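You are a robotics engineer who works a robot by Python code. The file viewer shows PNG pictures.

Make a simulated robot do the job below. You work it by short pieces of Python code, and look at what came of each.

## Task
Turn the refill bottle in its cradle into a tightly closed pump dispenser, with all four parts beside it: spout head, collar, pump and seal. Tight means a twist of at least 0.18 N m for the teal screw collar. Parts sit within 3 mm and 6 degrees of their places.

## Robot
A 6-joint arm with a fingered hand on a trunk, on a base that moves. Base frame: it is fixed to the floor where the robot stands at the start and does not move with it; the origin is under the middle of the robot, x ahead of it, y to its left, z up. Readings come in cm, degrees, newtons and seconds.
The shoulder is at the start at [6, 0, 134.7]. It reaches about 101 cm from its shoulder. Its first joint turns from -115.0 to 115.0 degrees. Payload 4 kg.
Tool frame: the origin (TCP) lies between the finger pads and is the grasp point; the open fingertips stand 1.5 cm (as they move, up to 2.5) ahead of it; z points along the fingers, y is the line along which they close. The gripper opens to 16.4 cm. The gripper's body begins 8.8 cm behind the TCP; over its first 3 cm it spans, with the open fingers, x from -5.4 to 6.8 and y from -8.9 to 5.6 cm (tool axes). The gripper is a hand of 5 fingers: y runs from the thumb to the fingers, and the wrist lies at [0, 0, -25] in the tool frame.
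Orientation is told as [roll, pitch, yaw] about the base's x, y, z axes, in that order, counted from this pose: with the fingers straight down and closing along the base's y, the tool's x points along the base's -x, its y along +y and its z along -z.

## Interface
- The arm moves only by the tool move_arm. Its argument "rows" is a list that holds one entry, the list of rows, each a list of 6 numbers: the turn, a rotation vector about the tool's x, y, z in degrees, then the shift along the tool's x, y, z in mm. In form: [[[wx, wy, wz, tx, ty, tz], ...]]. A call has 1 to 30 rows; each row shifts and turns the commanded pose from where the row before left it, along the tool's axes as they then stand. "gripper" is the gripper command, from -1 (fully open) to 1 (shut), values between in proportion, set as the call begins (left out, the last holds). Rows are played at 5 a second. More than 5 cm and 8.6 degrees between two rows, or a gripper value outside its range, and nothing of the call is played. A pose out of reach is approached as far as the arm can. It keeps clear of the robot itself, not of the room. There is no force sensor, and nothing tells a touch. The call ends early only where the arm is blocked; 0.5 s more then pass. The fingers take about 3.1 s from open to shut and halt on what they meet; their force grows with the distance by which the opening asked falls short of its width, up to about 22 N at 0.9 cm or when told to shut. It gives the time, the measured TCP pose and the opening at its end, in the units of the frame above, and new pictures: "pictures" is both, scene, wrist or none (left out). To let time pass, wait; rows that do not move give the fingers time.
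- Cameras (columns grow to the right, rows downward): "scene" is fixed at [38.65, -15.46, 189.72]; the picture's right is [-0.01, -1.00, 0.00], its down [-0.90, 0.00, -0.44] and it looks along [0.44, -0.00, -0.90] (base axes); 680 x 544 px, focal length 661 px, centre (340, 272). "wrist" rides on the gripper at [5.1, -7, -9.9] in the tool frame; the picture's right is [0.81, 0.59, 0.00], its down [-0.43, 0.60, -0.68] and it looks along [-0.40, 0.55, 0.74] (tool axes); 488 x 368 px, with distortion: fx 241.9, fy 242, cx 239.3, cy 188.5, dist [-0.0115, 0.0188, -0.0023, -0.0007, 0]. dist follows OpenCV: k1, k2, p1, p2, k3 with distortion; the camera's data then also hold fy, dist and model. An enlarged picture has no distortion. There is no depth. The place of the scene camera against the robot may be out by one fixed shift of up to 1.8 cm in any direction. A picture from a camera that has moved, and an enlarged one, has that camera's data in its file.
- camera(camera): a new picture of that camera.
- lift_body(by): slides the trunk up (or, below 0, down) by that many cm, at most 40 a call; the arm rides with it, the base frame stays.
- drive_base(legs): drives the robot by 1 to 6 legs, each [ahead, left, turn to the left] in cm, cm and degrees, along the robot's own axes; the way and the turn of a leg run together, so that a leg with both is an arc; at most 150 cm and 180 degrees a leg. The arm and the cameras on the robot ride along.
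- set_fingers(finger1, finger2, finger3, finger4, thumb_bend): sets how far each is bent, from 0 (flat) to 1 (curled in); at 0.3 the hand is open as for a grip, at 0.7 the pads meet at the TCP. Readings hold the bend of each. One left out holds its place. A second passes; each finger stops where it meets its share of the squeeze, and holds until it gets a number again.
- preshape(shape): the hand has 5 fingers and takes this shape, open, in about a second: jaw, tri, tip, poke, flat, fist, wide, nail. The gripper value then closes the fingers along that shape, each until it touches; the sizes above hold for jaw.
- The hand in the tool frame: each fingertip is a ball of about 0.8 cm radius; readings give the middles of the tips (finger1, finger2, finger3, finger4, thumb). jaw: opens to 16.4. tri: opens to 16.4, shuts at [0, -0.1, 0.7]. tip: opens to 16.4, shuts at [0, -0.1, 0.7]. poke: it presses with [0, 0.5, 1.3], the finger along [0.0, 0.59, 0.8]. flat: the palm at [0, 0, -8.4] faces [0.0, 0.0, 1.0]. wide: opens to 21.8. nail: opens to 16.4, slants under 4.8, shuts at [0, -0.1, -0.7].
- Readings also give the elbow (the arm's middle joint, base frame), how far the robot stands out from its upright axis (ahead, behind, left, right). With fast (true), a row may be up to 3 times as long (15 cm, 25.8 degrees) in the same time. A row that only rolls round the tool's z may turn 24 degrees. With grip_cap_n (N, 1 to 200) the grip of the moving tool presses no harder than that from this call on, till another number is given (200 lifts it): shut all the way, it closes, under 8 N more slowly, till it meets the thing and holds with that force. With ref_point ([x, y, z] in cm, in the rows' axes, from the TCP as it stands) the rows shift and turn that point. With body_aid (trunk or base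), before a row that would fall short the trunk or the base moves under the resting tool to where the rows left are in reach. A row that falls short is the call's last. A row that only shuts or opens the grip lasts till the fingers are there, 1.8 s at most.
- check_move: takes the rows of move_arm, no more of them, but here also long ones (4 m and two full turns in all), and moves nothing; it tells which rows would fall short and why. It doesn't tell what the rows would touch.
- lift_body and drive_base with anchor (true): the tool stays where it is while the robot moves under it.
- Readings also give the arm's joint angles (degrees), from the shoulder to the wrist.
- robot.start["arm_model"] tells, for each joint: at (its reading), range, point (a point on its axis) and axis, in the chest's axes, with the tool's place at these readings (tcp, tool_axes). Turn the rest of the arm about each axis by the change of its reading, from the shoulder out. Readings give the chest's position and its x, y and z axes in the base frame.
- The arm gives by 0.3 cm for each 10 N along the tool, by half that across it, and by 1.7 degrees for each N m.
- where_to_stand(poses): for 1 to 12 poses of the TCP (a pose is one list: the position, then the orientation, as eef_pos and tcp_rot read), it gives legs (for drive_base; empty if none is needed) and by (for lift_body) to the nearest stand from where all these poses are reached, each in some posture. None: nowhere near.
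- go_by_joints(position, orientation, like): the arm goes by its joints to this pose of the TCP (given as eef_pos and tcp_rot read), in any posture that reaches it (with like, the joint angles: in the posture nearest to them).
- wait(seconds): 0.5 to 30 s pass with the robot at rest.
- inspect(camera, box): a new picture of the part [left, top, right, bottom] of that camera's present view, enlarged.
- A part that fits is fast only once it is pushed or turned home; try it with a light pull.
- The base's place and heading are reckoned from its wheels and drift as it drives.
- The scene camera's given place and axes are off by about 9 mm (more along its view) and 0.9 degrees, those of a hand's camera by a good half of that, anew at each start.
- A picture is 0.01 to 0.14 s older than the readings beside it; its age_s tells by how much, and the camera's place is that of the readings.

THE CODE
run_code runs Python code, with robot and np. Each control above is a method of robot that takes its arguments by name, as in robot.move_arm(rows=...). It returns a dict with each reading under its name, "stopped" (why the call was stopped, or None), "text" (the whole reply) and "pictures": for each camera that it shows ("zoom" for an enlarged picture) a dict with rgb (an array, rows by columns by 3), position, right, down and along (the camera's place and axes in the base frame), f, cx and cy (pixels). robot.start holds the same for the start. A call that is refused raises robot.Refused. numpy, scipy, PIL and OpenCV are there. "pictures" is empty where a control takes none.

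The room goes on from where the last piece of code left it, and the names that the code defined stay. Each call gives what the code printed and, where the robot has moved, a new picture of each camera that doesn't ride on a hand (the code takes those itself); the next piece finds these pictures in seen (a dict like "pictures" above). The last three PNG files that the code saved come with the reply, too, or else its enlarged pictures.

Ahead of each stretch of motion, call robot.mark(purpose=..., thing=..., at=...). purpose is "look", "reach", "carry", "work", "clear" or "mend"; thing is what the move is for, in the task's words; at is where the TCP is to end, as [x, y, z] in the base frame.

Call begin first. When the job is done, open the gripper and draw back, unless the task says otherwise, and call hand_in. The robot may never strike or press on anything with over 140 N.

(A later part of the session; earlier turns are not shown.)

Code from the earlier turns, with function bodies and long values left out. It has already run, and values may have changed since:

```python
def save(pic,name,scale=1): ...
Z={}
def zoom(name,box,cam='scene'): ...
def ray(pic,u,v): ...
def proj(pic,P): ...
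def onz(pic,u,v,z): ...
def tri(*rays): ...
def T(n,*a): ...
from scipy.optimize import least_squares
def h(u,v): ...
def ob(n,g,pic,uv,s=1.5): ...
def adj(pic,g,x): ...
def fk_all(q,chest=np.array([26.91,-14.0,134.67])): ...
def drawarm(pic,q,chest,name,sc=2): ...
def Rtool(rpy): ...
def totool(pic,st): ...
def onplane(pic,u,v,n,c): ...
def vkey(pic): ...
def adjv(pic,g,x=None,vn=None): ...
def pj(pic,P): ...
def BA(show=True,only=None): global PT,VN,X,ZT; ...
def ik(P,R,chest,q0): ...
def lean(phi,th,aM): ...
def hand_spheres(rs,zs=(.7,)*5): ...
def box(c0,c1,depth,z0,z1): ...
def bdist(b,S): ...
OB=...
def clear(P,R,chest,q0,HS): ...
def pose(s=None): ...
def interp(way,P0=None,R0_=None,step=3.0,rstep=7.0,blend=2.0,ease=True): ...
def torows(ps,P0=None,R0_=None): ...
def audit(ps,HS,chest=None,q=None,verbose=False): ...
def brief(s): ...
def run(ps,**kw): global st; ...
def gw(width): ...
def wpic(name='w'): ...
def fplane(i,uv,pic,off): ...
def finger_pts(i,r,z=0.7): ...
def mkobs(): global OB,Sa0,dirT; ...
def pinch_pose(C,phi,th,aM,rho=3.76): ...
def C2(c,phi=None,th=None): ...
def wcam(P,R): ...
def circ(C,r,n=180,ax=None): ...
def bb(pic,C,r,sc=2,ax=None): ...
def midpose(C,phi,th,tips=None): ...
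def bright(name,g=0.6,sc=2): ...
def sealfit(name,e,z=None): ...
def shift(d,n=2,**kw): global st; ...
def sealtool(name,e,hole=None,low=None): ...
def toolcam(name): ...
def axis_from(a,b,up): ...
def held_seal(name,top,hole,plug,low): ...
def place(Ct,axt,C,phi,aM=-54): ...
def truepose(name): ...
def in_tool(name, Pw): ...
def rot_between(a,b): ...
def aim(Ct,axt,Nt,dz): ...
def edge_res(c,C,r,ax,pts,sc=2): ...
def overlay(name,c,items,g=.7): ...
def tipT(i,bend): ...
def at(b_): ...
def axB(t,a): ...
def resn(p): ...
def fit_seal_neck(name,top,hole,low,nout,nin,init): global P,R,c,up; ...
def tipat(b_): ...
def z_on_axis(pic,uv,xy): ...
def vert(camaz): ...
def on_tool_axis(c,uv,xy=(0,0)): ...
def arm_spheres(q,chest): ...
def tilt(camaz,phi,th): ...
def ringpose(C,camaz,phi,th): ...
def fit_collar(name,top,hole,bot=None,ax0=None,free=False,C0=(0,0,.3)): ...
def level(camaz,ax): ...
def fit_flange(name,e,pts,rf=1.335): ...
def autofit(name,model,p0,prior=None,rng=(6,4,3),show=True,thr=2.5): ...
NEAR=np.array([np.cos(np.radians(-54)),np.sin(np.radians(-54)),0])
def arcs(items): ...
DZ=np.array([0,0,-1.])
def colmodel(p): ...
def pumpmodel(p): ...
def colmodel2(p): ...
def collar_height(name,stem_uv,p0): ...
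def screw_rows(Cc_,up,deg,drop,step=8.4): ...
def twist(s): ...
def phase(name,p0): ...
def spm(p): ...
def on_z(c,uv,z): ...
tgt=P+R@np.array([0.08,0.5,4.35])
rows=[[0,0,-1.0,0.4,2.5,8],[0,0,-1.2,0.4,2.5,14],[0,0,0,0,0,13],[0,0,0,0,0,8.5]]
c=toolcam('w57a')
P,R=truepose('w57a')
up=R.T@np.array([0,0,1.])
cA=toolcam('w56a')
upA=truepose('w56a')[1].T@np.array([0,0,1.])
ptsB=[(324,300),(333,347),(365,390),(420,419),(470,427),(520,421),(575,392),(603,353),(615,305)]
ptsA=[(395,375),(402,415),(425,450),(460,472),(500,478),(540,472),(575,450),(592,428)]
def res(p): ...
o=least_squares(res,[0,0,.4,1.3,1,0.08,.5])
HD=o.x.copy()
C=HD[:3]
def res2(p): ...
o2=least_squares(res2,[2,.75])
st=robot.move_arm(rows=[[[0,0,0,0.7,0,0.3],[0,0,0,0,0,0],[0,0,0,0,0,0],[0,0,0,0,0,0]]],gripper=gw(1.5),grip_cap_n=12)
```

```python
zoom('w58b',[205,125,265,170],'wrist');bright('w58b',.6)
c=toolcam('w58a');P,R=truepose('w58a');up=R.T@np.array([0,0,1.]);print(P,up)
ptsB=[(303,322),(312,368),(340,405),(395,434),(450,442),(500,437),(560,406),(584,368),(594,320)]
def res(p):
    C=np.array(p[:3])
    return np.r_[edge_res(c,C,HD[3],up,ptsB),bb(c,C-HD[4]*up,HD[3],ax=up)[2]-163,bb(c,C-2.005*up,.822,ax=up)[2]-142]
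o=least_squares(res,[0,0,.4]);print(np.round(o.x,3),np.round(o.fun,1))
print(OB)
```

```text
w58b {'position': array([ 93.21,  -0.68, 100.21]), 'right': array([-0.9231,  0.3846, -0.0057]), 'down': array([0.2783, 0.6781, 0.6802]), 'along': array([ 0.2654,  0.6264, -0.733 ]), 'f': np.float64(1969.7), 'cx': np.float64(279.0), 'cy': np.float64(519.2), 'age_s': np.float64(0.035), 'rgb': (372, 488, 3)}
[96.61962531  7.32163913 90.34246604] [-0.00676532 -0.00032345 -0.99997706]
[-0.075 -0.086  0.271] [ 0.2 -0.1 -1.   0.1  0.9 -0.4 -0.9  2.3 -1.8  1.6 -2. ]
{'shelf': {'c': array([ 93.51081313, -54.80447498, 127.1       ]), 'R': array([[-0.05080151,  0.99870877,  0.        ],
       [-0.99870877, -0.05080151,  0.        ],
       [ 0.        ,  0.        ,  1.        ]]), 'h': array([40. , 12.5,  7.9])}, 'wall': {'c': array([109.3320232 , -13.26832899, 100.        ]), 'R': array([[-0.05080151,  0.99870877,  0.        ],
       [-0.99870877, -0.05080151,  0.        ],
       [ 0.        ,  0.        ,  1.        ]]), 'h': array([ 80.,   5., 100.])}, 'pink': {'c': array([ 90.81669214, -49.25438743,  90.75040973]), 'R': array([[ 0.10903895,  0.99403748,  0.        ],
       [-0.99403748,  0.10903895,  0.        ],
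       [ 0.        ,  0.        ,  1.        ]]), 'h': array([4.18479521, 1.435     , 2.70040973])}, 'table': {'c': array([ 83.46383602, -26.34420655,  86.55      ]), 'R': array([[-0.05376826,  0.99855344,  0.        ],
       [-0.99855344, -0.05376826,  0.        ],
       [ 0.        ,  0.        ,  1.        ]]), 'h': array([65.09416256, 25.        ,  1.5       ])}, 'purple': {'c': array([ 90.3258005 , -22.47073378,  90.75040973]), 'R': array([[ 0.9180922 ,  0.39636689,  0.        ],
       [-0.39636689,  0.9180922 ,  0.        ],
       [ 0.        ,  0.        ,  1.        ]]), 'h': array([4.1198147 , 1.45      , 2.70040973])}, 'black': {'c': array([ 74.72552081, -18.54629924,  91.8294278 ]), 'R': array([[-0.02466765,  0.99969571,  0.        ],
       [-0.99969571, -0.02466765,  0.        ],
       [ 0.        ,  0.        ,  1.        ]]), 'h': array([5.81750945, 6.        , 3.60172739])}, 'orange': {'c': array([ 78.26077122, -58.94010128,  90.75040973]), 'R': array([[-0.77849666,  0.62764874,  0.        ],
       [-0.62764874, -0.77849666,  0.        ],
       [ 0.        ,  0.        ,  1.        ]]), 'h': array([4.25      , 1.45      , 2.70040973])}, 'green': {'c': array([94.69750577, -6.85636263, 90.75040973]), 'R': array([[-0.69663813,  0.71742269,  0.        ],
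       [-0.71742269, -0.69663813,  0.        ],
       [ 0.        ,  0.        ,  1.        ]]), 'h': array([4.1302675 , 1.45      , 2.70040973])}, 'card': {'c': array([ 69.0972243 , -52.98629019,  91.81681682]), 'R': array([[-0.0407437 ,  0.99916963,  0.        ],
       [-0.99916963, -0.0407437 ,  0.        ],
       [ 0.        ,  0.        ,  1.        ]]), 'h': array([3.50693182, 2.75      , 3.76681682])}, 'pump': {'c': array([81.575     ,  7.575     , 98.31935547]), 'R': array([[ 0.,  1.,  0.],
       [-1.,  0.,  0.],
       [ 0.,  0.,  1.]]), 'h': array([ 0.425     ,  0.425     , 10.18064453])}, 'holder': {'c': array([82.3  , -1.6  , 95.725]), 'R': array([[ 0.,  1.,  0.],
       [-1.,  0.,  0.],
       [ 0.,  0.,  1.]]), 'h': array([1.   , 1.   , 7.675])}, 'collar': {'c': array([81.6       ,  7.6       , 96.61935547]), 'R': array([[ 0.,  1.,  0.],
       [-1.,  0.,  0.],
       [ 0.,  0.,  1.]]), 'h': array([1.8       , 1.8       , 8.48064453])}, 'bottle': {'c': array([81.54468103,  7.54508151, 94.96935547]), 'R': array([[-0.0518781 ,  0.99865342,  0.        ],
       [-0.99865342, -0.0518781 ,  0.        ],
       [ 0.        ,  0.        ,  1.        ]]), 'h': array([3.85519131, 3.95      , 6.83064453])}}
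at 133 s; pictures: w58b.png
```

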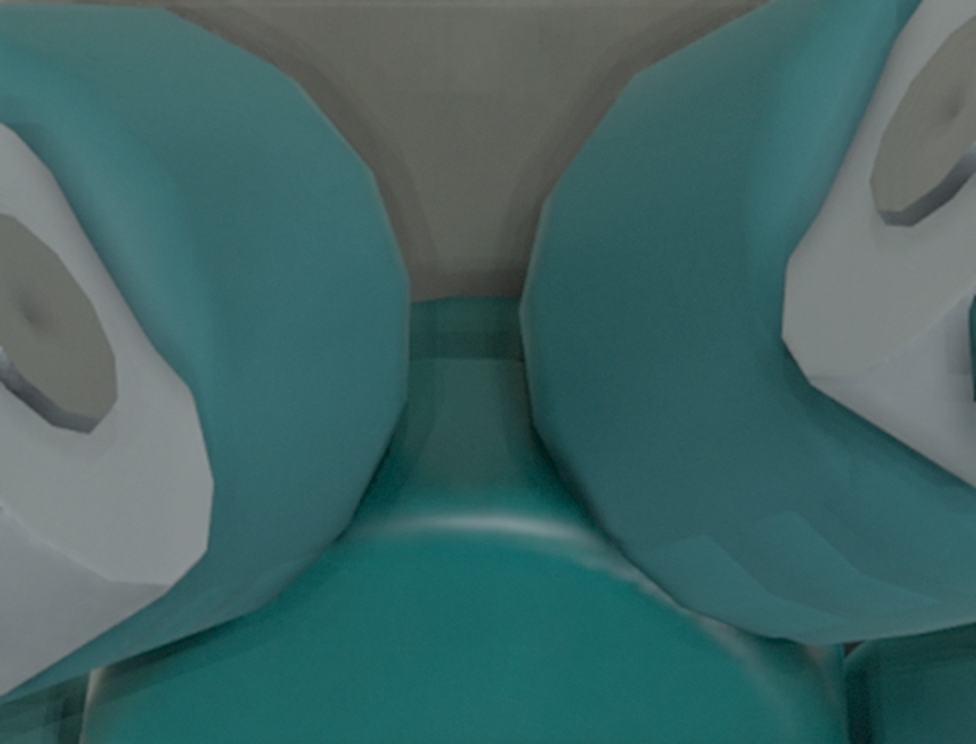

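```python
P,R=pose()
way=[(P+[0,0,2.5],R,1.3),((95,7.3,103),vert(262),4.0),((91,7.4,112.5),vert(288),4.0),((85,7.5,115.2),vert(310),3.2),((81.6,7.55,114.8),vert(319),2.0)]
ps=interp(way,rstep=8)
HS=np.concatenate([hand_spheres([1.86]*5),[[0,0,1.5,1.0],[0,2,.6,.6],[0,3.6,.6,.6]]])
audit(ps,HS,verbose=True)
```

```text
[96.5  7.2 91. ] [-18.  62.   0.  68.  -0.  51. -85.] 0.0 {'wall': 2.77, 'table': 0.41}
[96.4  7.2 92.4] [-18.  60.   0.  68.  -0.  51. -85.] 0.0 {'wall': 2.81, 'table': 1.84}
[96.1  7.2 94.8] [-18.  57.   0.  70.   0.  53. -88.] 0.0 {'wall': 3.06}
[95.7  7.3 98.2] [-18.  53.   0.  71.   0.  55. -93.] 0.0 {'wall': 3.56}
[ 95.    7.3 101.8] [-19.  49.   0.  73.   0.  58. -98.] 0.0 {}
[ 94.1   7.3 104.9] [ -19.   46.    0.   75.    0.   59. -104.] 0.0 {}
[ 93.    7.3 107.7] [ -19.   42.    0.   77.    0.   61. -112.] 0.0 {}
[ 91.8   7.4 110.4] [ -20.   38.    0.   79.    0.   63. -119.] 0.0 {}
[ 90.3   7.4 112.4] [ -20.   35.    0.   82.    0.   63. -126.] 0.0 {}
[ 88.4   7.4 113.7] [ -21.   31.    0.   86.    0.   63. -133.] 0.0 {}
[ 86.4   7.5 114.5] [ -22.   28.    0.   90.    0.   63. -139.] 0.0 {}
[ 84.4   7.5 114.9] [ -22.   25.    0.   94.    0.   62. -145.] 0.0 {}
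[ 82.5   7.5 114.9] [ -23.   22.    0.   98.    0.   61. -149.] 0.0 {'pump': 3.94}
[ 81.6   7.5 114.8] [ -24.   21.    0.   99.    0.   60. -151.] 0.0 {'pump': 3.8}
14 rows; clear {'wall': 2.77, 'table': 0.41, 'green': 4.35, 'pump': 3.8, 'holder': 7.51, 'collar': 5.92, 'bottle': 4.71} qmin [ -24.   21.    0.   68.   -0.   51. -151.] qmax [-18.  62.   0.  99.   0.  63. -85.] qend [ -24.   21.    0.   99.    0.   60. -151.]
at 133 s; pictures: none, as the robot has not moved
```

```python
robot.mark(purpose='carry',thing='spout head',at=[81.6,7.55,110.0])
run(ps)
wpic('w59');zoom('w59a',[180,75,300,195],'wrist');bright('w59a',.8)
zoom('w59b',[190,90,280,150],'wrist');bright('w59b',.8)
```

```text
{'time': 136.6, 'eef_pos': [81.72, 7.5, 114.69], 'tcp_rot': [0.4, 0.2, 85.0], 'grip_width': 2.3, 'bend': [0.65, 0.65, 0.65, 0.65, 0.64], 'joint angles': [-23.2, 21.1, 0.0, 98.7, 0.1, 60.5, -151.6], 'chest position': [26.93, -13.62, 125.19], 'stopped': None}
tips [[1.74, -0.6, 0.62], [1.12, 1.41, 0.58], [-1.14, 1.46, 0.58], [-1.78, -0.63, 0.56], [-0.08, -1.79, 0.63]]
err [ 0.12 -0.05 -0.11] [-0.16  0.42 -0.  ]
w59a {'position': array([ 88.3 ,   1.76, 124.59]), 'right': array([-0.6559, -0.7549,  0.0065]), 'down': array([-0.5509,  0.4845,  0.6796]), 'along': array([-0.5161,  0.4422, -0.7336]), 'f': np.float64(751.6), 'cx': np.float64(241.6), 'cy': np.float64(351.9), 'age_s': np.float64(0.036), 'rgb': (372, 488, 3)}
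w59b {'position': array([ 88.3 ,   1.76, 124.59]), 'right': array([-0.6559, -0.7549,  0.0065]), 'down': array([-0.5509,  0.4845,  0.6796]), 'along': array([-0.5161,  0.4422, -0.7336]), 'f': np.float64(1311.3), 'cx': np.float64(267.0), 'cy': np.float64(556.8), 'age_s': np.float64(0.036), 'rgb': (372, 488, 3)}
at 137 s; pictures: scene, w59.png, w59a.png, w59b.png
```

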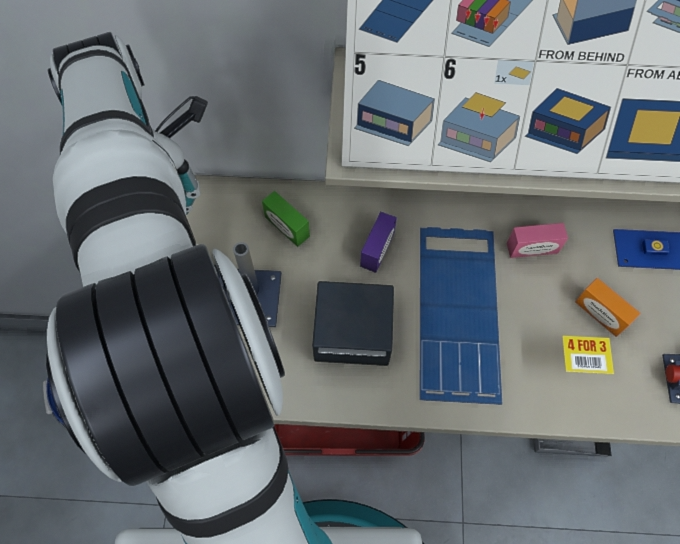

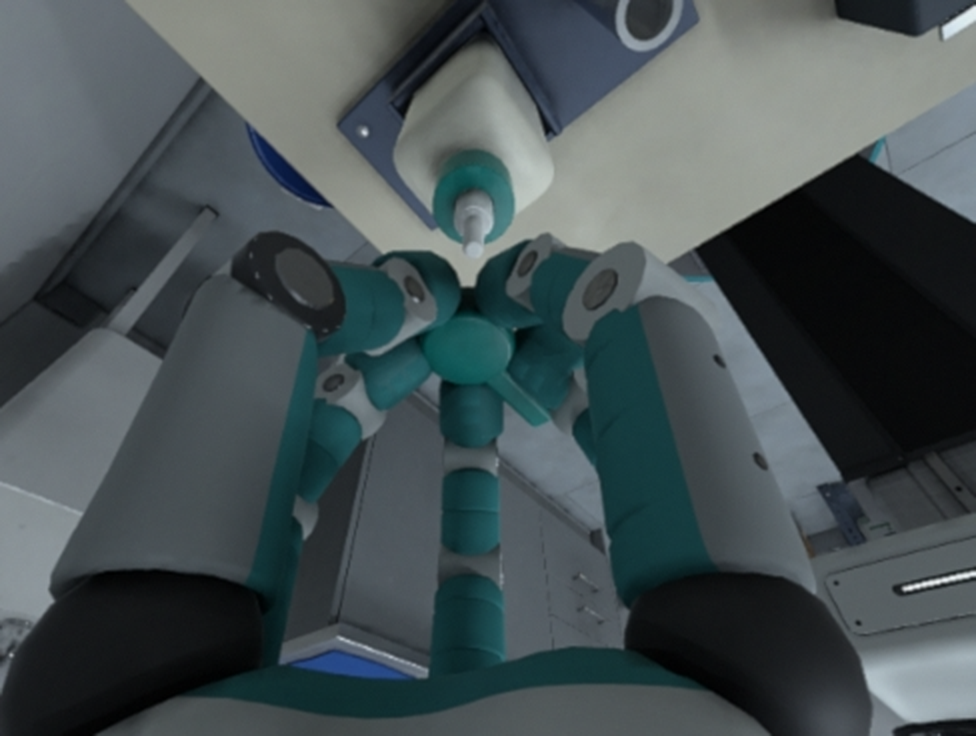

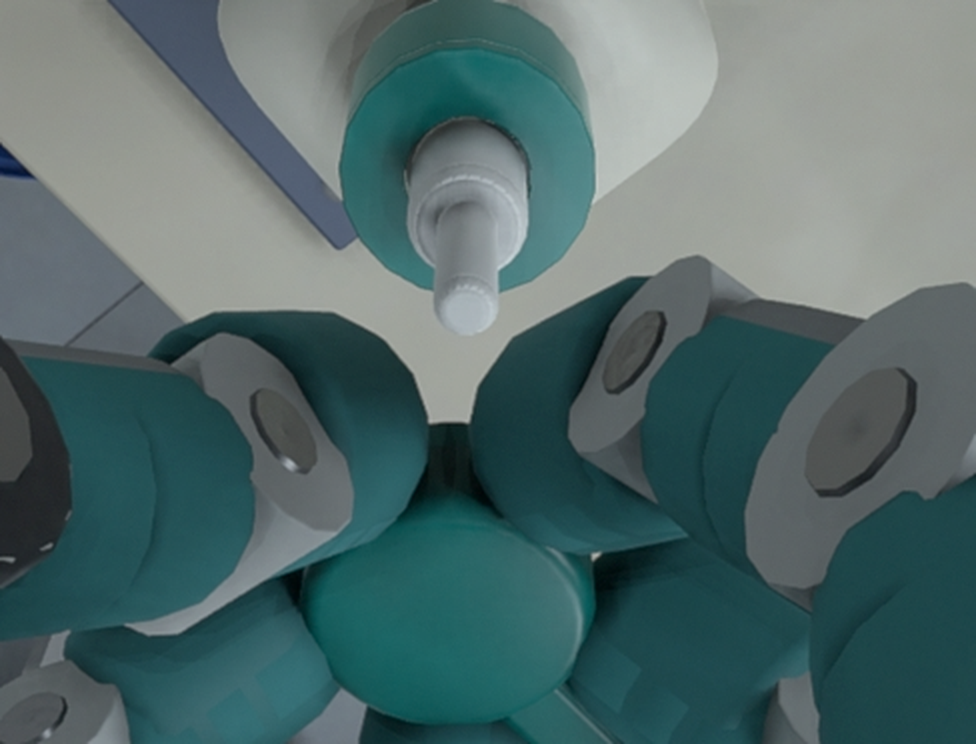

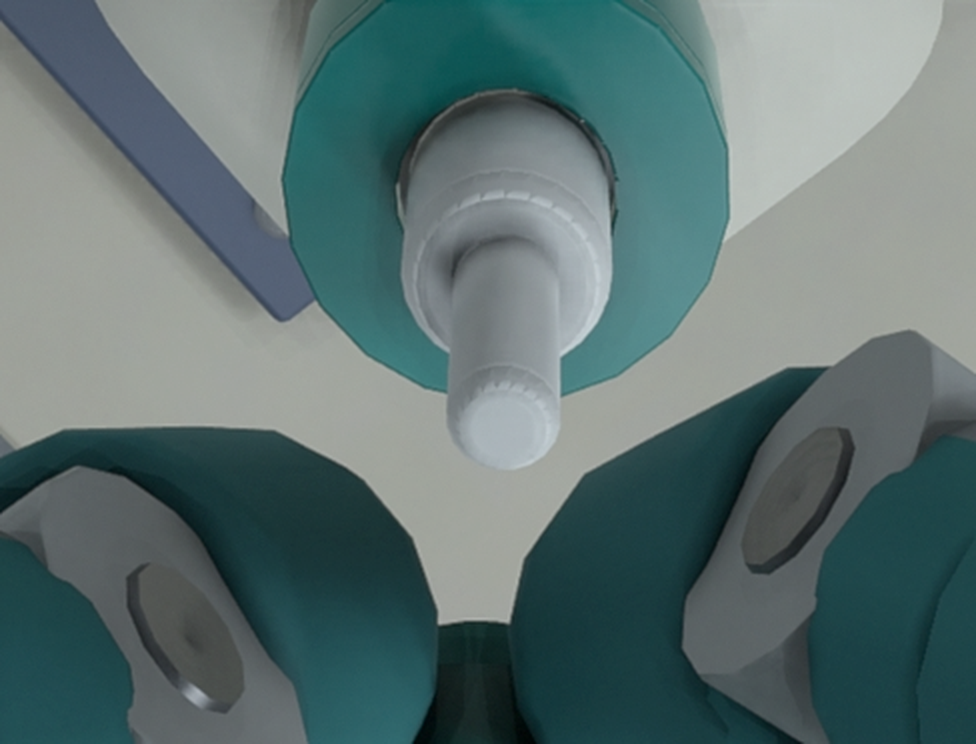

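```python
zoom('w59c',[180,65,300,155],'wrist')
P,R=truepose('w59c');up=R.T@np.array([0,0,1.]);print(P,up)
p=autofit('w59c',colmodel2,[0,0,9.6,0,0],rng=(14,9,5,3))
print('axis tool',axis_from(p[3],p[4],DZ),'world',np.degrees(R@axis_from(p[3],p[4],DZ)))
pC=p.copy()
c=toolcam('w59b')
for z in (5.9,6.0,6.1,6.2,6.3): print(z,np.round(on_z(c,(504,430),z),3))
c=toolcam('w59a')
ptsH=[(301,604),(311,650),(340,686),(395,716),(450,724),(500,719),(560,688),(585,650),(595,601)]
def res(p):
    C=np.array(p[:3])
    return np.r_[edge_res(c,C,HD[3],DZ,ptsH),bb(c,C-2.005*DZ,.822,ax=DZ)[2]-422.5]
o=least_squares(res,[0,0,.4]);print('head',np.round(o.x,3),np.round(o.fun,1))
for nm in ('w50a','w51a','w52a','w53a','w54a','w55a'):
    print(nm,np.round(truepose(nm)[0],2),Z[nm]['f'],Z[nm]['cx'],Z[nm]['cy'])
```

```text
w59c {'position': array([ 88.3 ,   1.76, 124.59]), 'right': array([-0.6559, -0.7549,  0.0065]), 'down': array([-0.5509,  0.4845,  0.6796]), 'along': array([-0.5161,  0.4422, -0.7336]), 'f': np.float64(983.5), 'cx': np.float64(240.9), 'cy': np.float64(504.6), 'age_s': np.float64(0.036), 'rgb': (372, 488, 3)}
[ 81.70883544   7.42148997 114.71457185] [ 0.0035843   0.0060864  -0.99997505]
autofit [-0.126  0.017  9.803 -0.225 -0.213] n 160 med 0.44
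axis tool [-0.0053571   0.00070744 -0.9999854 ] world [ 0.35172486  0.48344378 57.29266028]
5.9 [-0.014 -0.045  5.9  ]
6.0 [-0.047 -0.002  6.   ]
6.1 [-0.081  0.04   6.1  ]
6.2 [-0.115  0.083  6.2  ]
6.3 [-0.149  0.125  6.3  ]
head [-0.065 -0.095  0.23 ] [-1.2 -0.4  0.3  0.4  1.1 -0.4 -0.9  1.7 -2.  -1.5]
w50a [ 81.69   7.61 104.81] 692.8 227.4 224.4
w51a [ 81.71   7.52 104.82] 692.8 227.4 224.4
w52a [ 81.74   7.59 104.8 ] 692.8 227.4 224.4
w53a [ 81.63   7.48 104.77] 692.8 227.4 224.4
w54a [ 81.7    7.49 104.82] 692.8 227.4 224.4
w55a [ 81.93   7.53 110.88] 902.9 241.2 441.2
at 137 s; pictures: w59c.png
```

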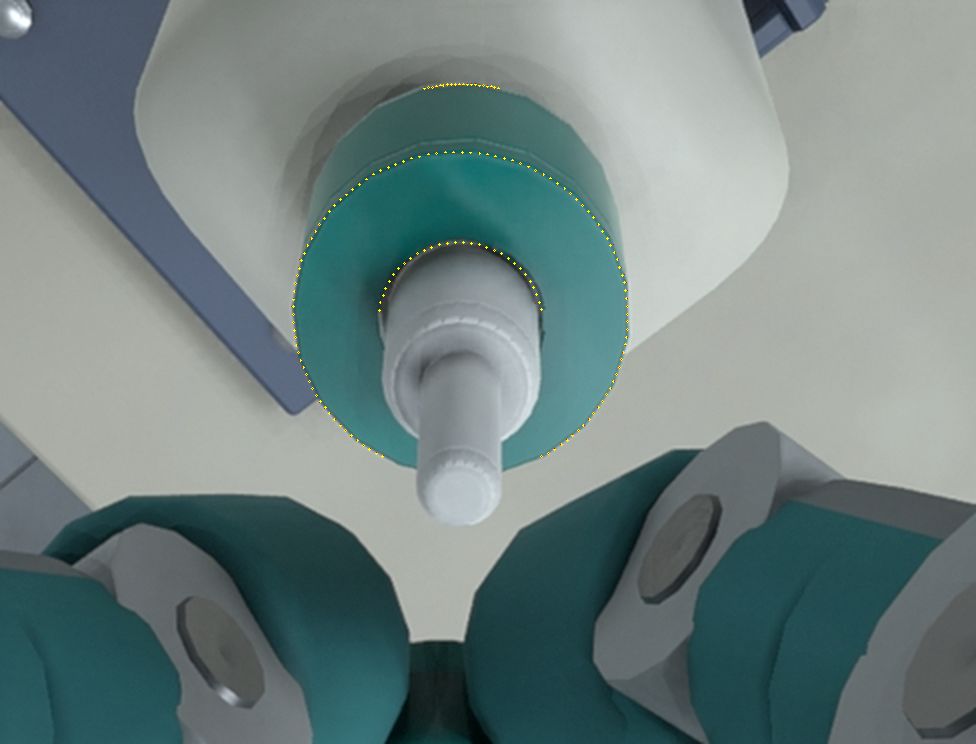

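```python
for nm in ('w51a','w53a','w54a'):
    p=autofit(nm,colmodel2,[-.08,-.03,-.2,0,0],rng=(9,5,3))
p=autofit('w55a',colmodel2,[-.08,-.03,5.8,0,0],rng=(14,9,5,3),show=False)
```

```text
autofit [ 0.001  0.129 -0.167  0.87  -0.148] n 153 med 0.27
autofit [ 0.014  0.096 -0.195  0.836  0.421] n 156 med 0.31
autofit [-0.01   0.087 -0.193  0.387  0.461] n 156 med 0.27
autofit [-0.164 -0.308  6.012  0.545  0.834] n 124 med 0.25
at 137 s; pictures: w51a.png, w53a.png, w54a.png
```

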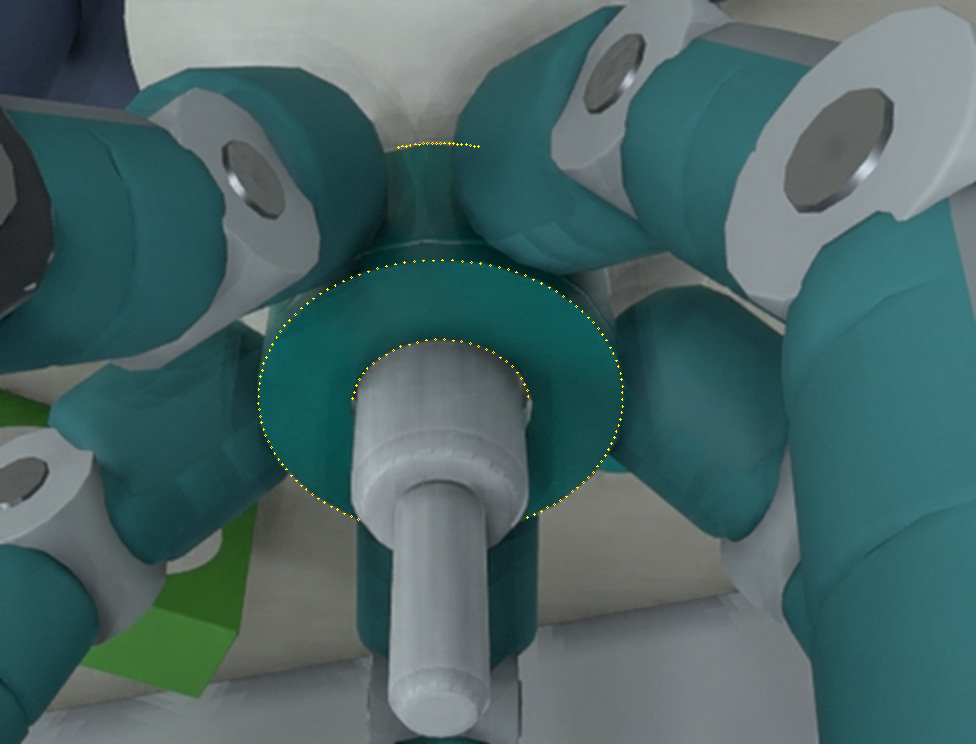

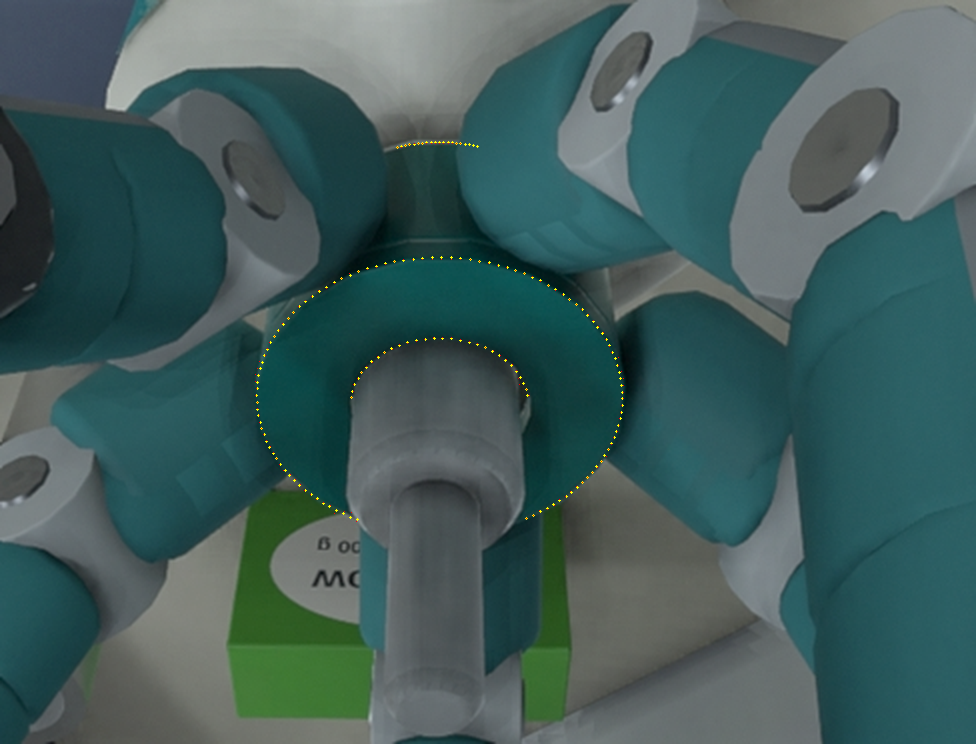

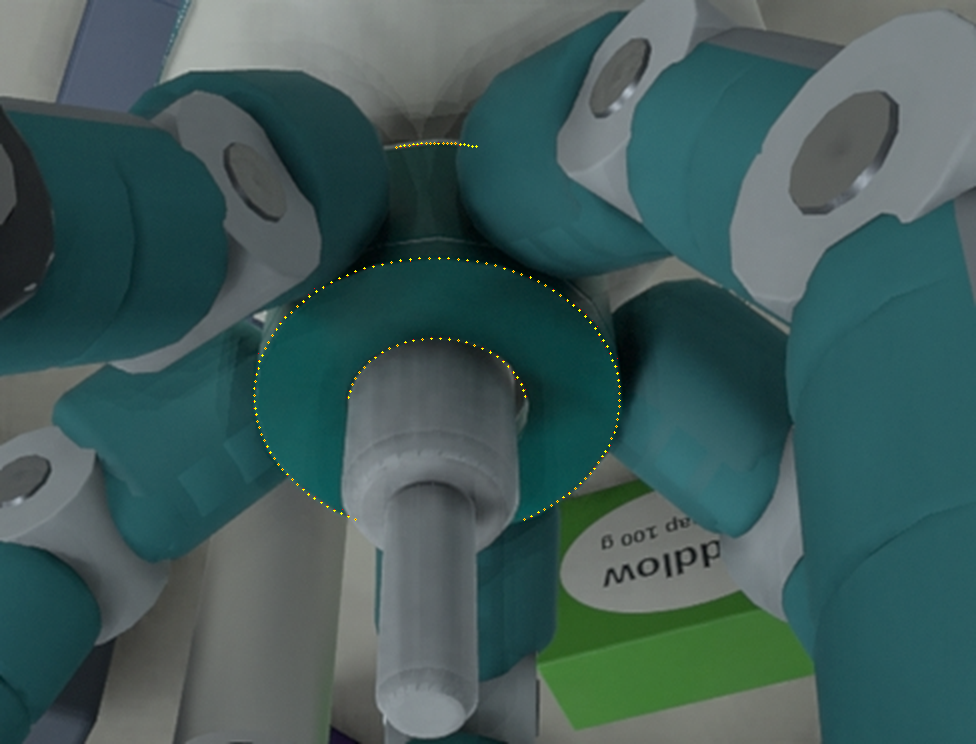

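```python
st=robot.move_arm(rows=[[[0,0,0,-0.05,0.5,9],[0,0,0,-0.05,0.7,15],[0,0,0,0,0,10]]]);brief(st)
zoom('w60a',[180,85,300,195],'wrist')
p=autofit('w60a',colmodel2,[-0.11,-0.1,6.35,0,0],rng=(12,8,5,3))
zoom('w60b',[200,100,270,160],'wrist');bright('w60b',.7)
print(truepose('w60a')[0])
```

```text
{'time': 137.6, 'eef_pos': [81.49, 7.57, 111.37], 'tcp_rot': [0.1, -0.3, 84.8], 'grip_width': 2.3, 'bend': [0.65, 0.65, 0.65, 0.65, 0.64], 'joint angles': [-23.2, 23.2, 0.0, 101.0, 0.4, 55.7, -151.7], 'chest position': [26.94, -13.62, 125.19], 'stopped': None}
tips [[1.74, -0.6, 0.62], [1.12, 1.41, 0.58], [-1.14, 1.46, 0.58], [-1.78, -0.63, 0.56], [-0.08, -1.79, 0.63]]
w60a {'position': array([ 88.25,   1.8 , 121.23]), 'right': array([-0.659 , -0.7521, -0.0031]), 'down': array([-0.5516,  0.4806,  0.6818]), 'along': array([-0.5113,  0.451 , -0.7316]), 'f': np.float64(820.0), 'cx': np.float64(241.4), 'cy': np.float64(350.1), 'age_s': np.float64(0.037), 'rgb': (372, 488, 3)}
autofit [ 0.06  -0.139  6.119 -2.92   0.276] n 135 med 0.47
w60b {'position': array([ 88.25,   1.8 , 121.23]), 'right': array([-0.659 , -0.7521, -0.0031]), 'down': array([-0.5516,  0.4806,  0.6818]), 'along': array([-0.5113,  0.451 , -0.7316]), 'f': np.float64(1503.2), 'cx': np.float64(270.4), 'cy': np.float64(549.1), 'age_s': np.float64(0.037), 'rgb': (372, 488, 3)}
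[ 81.72252061   7.57905025 111.38040148]
at 138 s; pictures: scene, w60a.png, w60b.png
```

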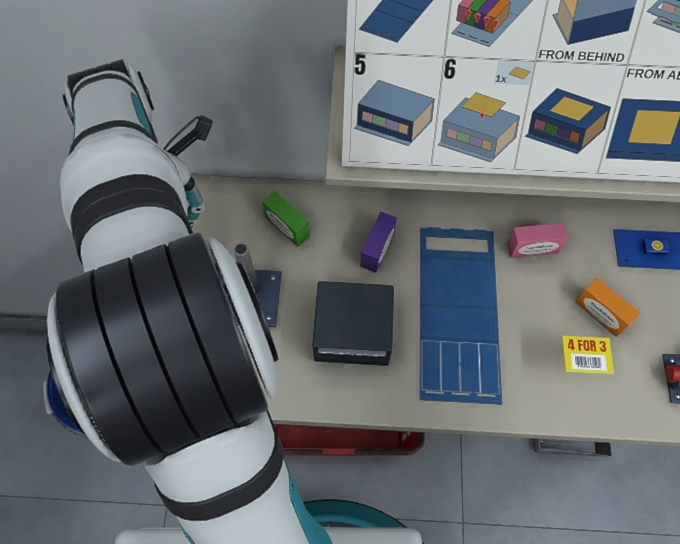

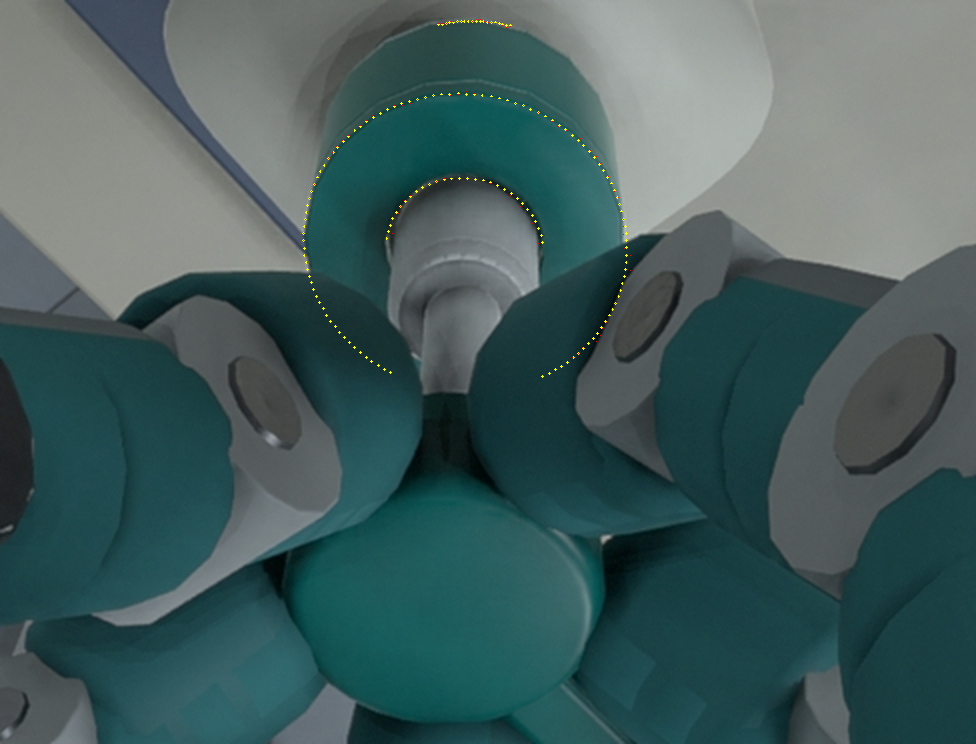

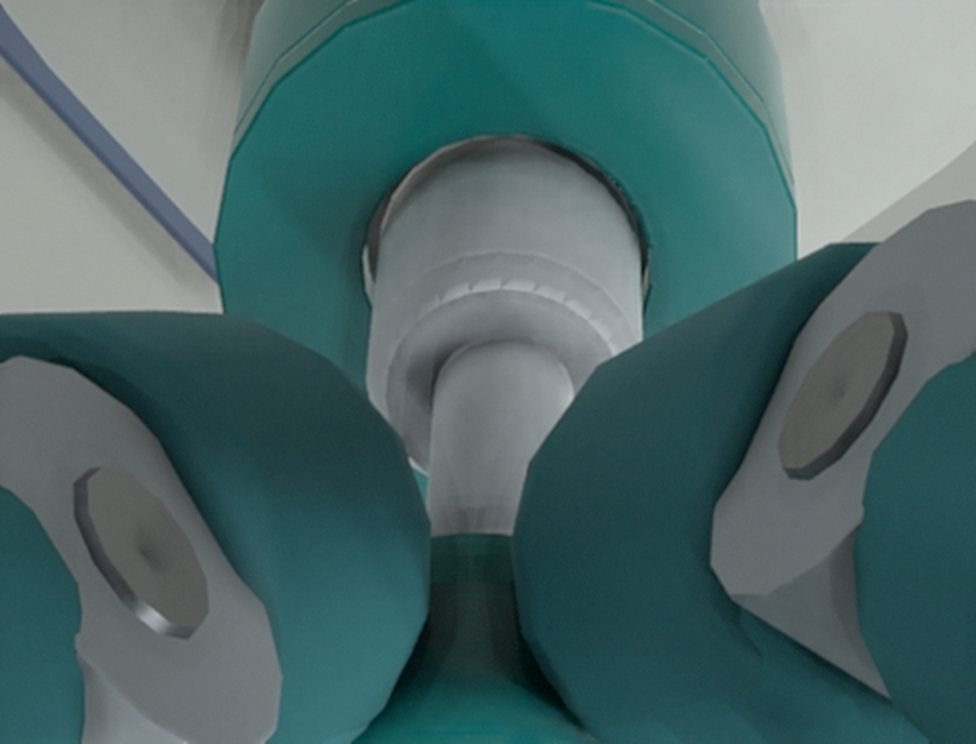

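```python
def colvis(p):
    ax=AXT;C=p[:3]
    return arcs([(C,1.755,ax,-80,80,80),(C,.858,ax,-80,80,30),(C-1.962*ax,1.755,ax,-30,30,30)])
AXT=truepose('w59c')[1].T@np.array([0,0,1.])
pa=autofit('w59c',colvis,[-.126,.017,9.8],rng=(5,3,2),show=False)
AXT=truepose('w60a')[1].T@np.array([0,0,1.]);print(AXT)
pb=autofit('w60a',colvis,[-.05,-.1,6.35],rng=(6,4,3,2))
RT=np.array([.809,.588,0])
for q in (pa,pb): print('lat',round(q@RT,3),'near',round(q@NEAR,3),q[2])
c=toolcam('w60b')
# stem base arc (on pump body top) and stem left edge
for zt in (5.0,5.1,5.2,5.3):
    f=lambda p:edge_res(c,np.array([p[0],p[1],zt]),.39,AXT,[(434,392),(443,368),(465,348),(503,338),(540,346),(562,367),(572,392)])
    o=least_squares(f,[-.1,-.1]);q=np.r_[o.x,zt];print(zt,np.round(o.x,3),'lat',round(q@RT,3),'near',round(q@NEAR,3),np.round(o.fun,1))
c=toolcam('w59b')
for zt in (8.35,8.45,8.55,8.65):
    f=lambda p:edge_res(c,np.array([p[0],p[1],zt]),.39,AXT,[(453,282),(460,262),(478,245),(506,237),(535,244),(552,262),(559,285)])
    o=least_squares(f,[-.1,-.1]);q=np.r_[o.x,zt];print(zt,np.round(o.x,3),'lat',round(q@RT,3),'near',round(q@NEAR,3),np.round(o.fun,1))
```

```text
autofit [-0.053 -0.071  9.458] n 139 med 0.3
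[-0.00588169  0.00288463 -0.99997854]
autofit [ 0.027 -0.12   6.202] n 140 med 0.42
lat -0.084 near 0.026 9.45754280706901
lat -0.049 near 0.113 6.201973093603786
5.0 [-0.04  -0.013] lat -0.04 near -0.013 [-1.2 -0.3  0.7  0.7 -1.  -0.1 -0.5]
5.1 [-0.074  0.03 ] lat -0.042 near -0.067 [-1.5 -0.5  0.7  0.9 -0.9 -0.3 -0.9]
5.2 [-0.108  0.072] lat -0.045 near -0.122 [-1.9 -0.6  0.8  1.  -0.9 -0.4 -1.3]
5.3 [-0.142  0.114] lat -0.047 near -0.176 [-2.3 -0.8  0.8  1.1 -0.8 -0.6 -1.6]
8.35 [-0.119  0.058] lat -0.062 near -0.117 [-1.3 -0.3  0.8  0.5 -0.8 -0.3 -0.6]
8.45 [-0.147  0.093] lat -0.064 near -0.162 [-1.6 -0.4  0.8  0.5 -0.8 -0.4 -0.8]
8.55 [-0.175  0.129] lat -0.066 near -0.207 [-1.9 -0.6  0.8  0.6 -0.8 -0.5 -1.1]
8.65 [-0.204  0.164] lat -0.068 near -0.252 [-2.1 -0.7  0.8  0.7 -0.8 -0.6 -1.4]
at 138 s; pictures: w60a.png
```

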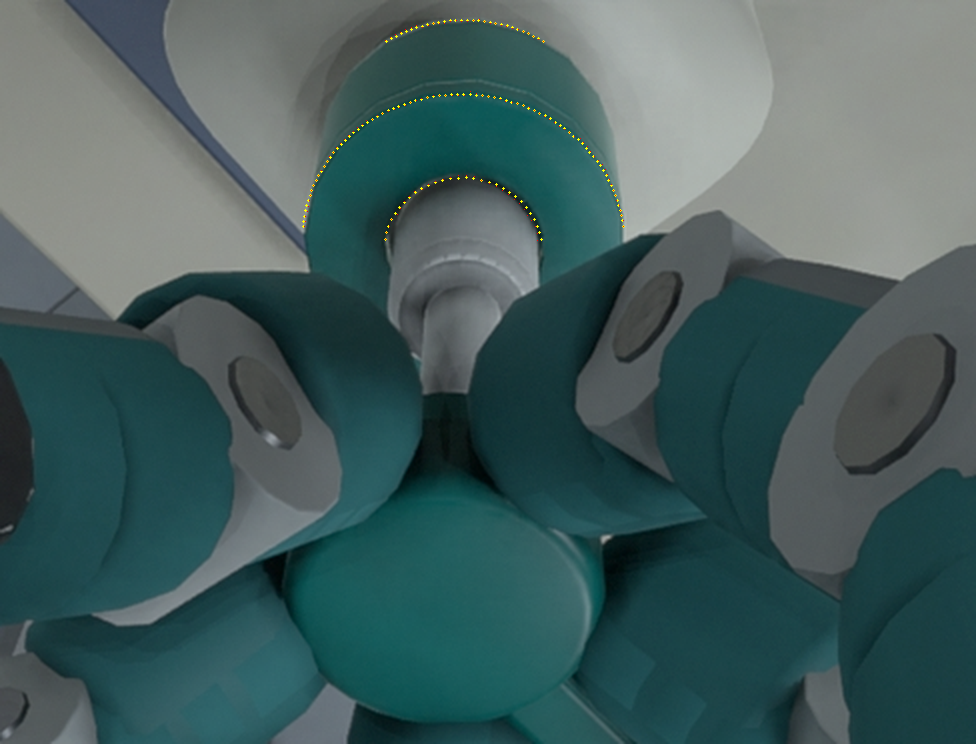

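```python
st=robot.move_arm(rows=[[[0,0,0,0.5,0.4,3],[0,0,0,0,0,4],[0,0,0,0,0,3.5]]]);brief(st)
zoom('w61a',[180,85,300,195],'wrist')
AXT=truepose('w61a')[1].T@np.array([0,0,1.])
def colvis2(p):
    ax=AXT;C=p[:3]
    return arcs([(C,1.755,ax,-55,55,60),(C,.858,ax,-60,60,30),(C-1.962*ax,1.755,ax,-40,40,30)])
q=autofit('w61a',colvis2,[0,-.12,5.15],rng=(6,4,3,2));print('lat',round(q@RT,3),'near',round(q@NEAR,3),q[2]);print(truepose('w61a')[0])
```

```text
{'time': 138.7, 'eef_pos': [81.5, 7.59, 110.29], 'tcp_rot': [0.1, -0.3, 84.8], 'grip_width': 2.3, 'bend': [0.66, 0.65, 0.65, 0.65, 0.64], 'joint angles': [-23.2, 23.8, 0.0, 101.7, 0.4, 54.3, -151.7], 'chest position': [26.95, -13.61, 125.19], 'stopped': None}
tips [[1.74, -0.6, 0.62], [1.12, 1.41, 0.58], [-1.14, 1.46, 0.58], [-1.78, -0.63, 0.56], [-0.08, -1.79, 0.63]]
w61a {'position': array([ 88.13,   1.68, 120.27]), 'right': array([-0.6587, -0.7524, -0.0036]), 'down': array([-0.553 ,  0.4809,  0.6805]), 'along': array([-0.5102,  0.4502, -0.7328]), 'f': np.float64(820.0), 'cx': np.float64(241.4), 'cy': np.float64(350.1), 'age_s': np.float64(0.021), 'rgb': (372, 488, 3)}
autofit [-0.047 -0.21   5.235] n 120 med 0.44
lat -0.161 near 0.142 5.235231303182382
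[ 81.61694242   7.44851028 110.40468854]
at 139 s; pictures: scene, w61a.png
```

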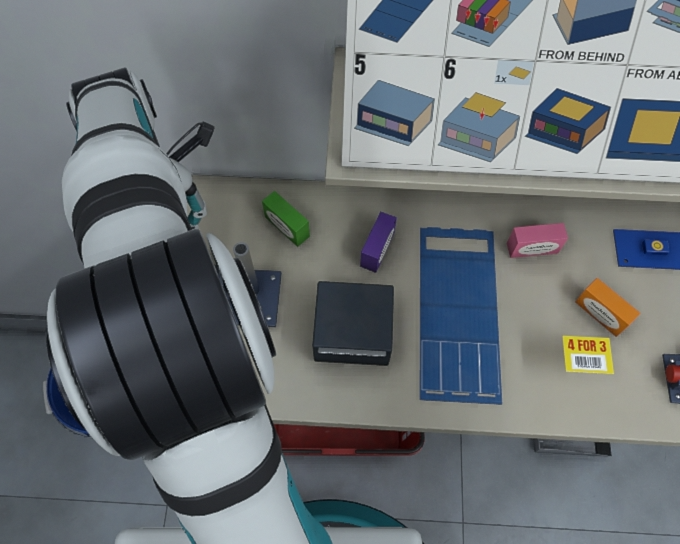

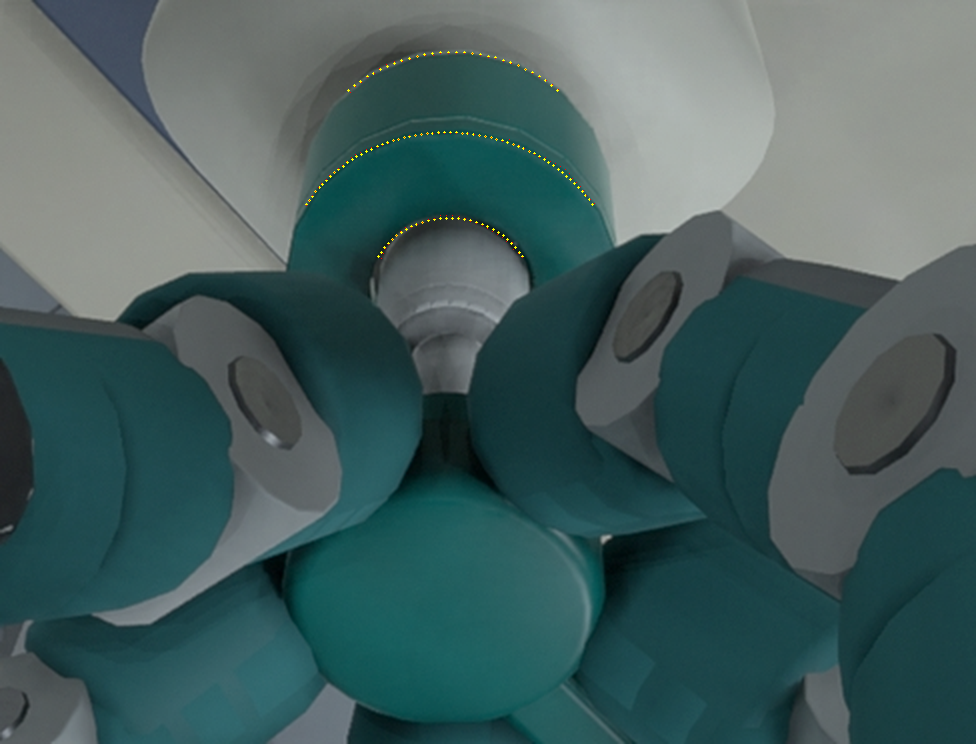

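```python
robot.mark(purpose='work',thing='spout head',at=[81.55,7.55,109.0])
st=robot.move_arm(rows=[[[0,0,0,-0.15,-0.2,3],[0,0,0,0,0,3],[0,0,0,0,0,3]]],grip_cap_n=20,gripper=gw(1.2));brief(st)
def meas(name,z0):
    global AXT
    zoom(name,[180,85,300,195],'wrist')
    AXT=truepose(name)[1].T@np.array([0,0,1.])
    q=autofit(name,colvis3,[-.03,-.18,z0],rng=(12,8,5,3,2),prior=lambda q:[(q@NEAR-.13)/.03]);print('lat',round(q@RT,3),'near',round(q@NEAR,3),'z',round(q[2],3),truepose(name)[0]);return q
def colvis3(p):
    ax=AXT;C=p[:3]
    return arcs([(C,1.755,ax,-45,45,60),(C,.858,ax,-35,35,20),(C-1.962*ax,1.755,ax,-40,40,40)])
q=meas('w62a',4.4)
```

```text
{'time': 139.5, 'eef_pos': [81.51, 7.71, 109.71], 'tcp_rot': [0.0, -0.3, 84.8], 'grip_width': 2.35, 'bend': [0.66, 0.66, 0.65, 0.65, 0.64], 'joint angles': [-23.3, 24.3, 0.0, 102.0, 0.4, 53.4, -151.7], 'chest position': [26.92, -13.63, 125.21], 'stopped': None}
tips [[1.53, -0.55, 0.62], [1.01, 1.37, 0.66], [-1.14, 1.46, 0.58], [-1.78, -0.63, 0.56], [0.07, -1.83, 0.57]]
w62a {'position': array([ 88.  ,   1.78, 119.6 ]), 'right': array([-0.6586, -0.7525, -0.006 ]), 'down': array([-0.5542,  0.4796,  0.6804]), 'along': array([-0.5091,  0.4513, -0.7329]), 'f': np.float64(820.0), 'cx': np.float64(241.4), 'cy': np.float64(350.1), 'age_s': np.float64(0.038), 'rgb': (372, 488, 3)}
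autofit [-0.112 -0.081  4.915] n 120 med 0.37
lat -0.138 near -0.001 z 4.915 [ 81.50217134   7.56405846 109.73374993]
at 140 s; pictures: scene, w62a.png
```

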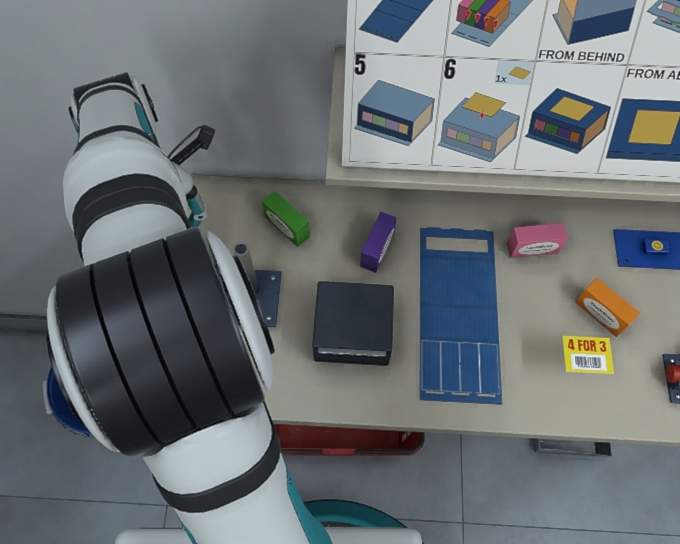

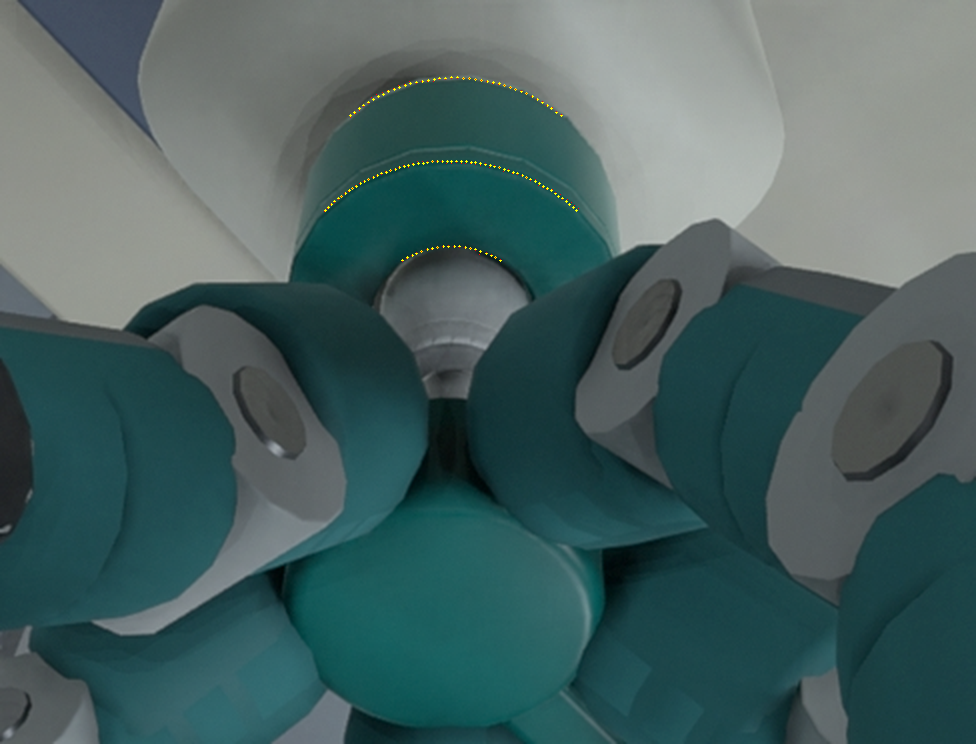

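```python
st=robot.move_arm(rows=[[[0,0,0,0,0,2.5],[0,0,0,0,0,2.5],[0,0,0,0,0,0]]]);brief(st)
q=meas('w63a',4.6)
zoom('w63b',[215,120,255,160],'wrist');bright('w63b',.6)
```

```text
{'time': 140.2, 'eef_pos': [81.65, 7.55, 109.67], 'tcp_rot': [-0.2, -0.4, 84.7], 'grip_width': 2.37, 'bend': [0.66, 0.66, 0.65, 0.65, 0.64], 'joint angles': [-23.2, 24.5, 0.0, 101.9, 0.5, 53.2, -151.7], 'chest position': [26.85, -13.64, 125.1], 'stopped': None}
tips [[1.53, -0.55, 0.62], [1.01, 1.37, 0.66], [-1.14, 1.46, 0.58], [-1.78, -0.63, 0.56], [-0.06, -1.63, 0.46]]
w63a {'position': array([ 88.16,   1.73, 119.58]), 'right': array([-0.6582, -0.7528, -0.009 ]), 'down': array([-0.5568,  0.4787,  0.6788]), 'along': array([-0.5067,  0.4518, -0.7342]), 'f': np.float64(820.0), 'cx': np.float64(241.4), 'cy': np.float64(350.1), 'age_s': np.float64(0.038), 'rgb': (372, 488, 3)}
autofit [-0.086 -0.099  4.76 ] n 120 med 0.41
lat -0.127 near 0.029 z 4.76 [ 81.69438      7.52040488 109.69632814]
w63b {'position': array([ 88.16,   1.73, 119.58]), 'right': array([-0.6582, -0.7528, -0.009 ]), 'down': array([-0.5568,  0.4787,  0.6788]), 'along': array([-0.5067,  0.4518, -0.7342]), 'f': np.float64(2256.3), 'cx': np.float64(283.6), 'cy': np.float64(637.7), 'age_s': np.float64(0.038), 'rgb': (372, 488, 3)}
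at 140 s; pictures: scene, w63a.png, w63b.png
```

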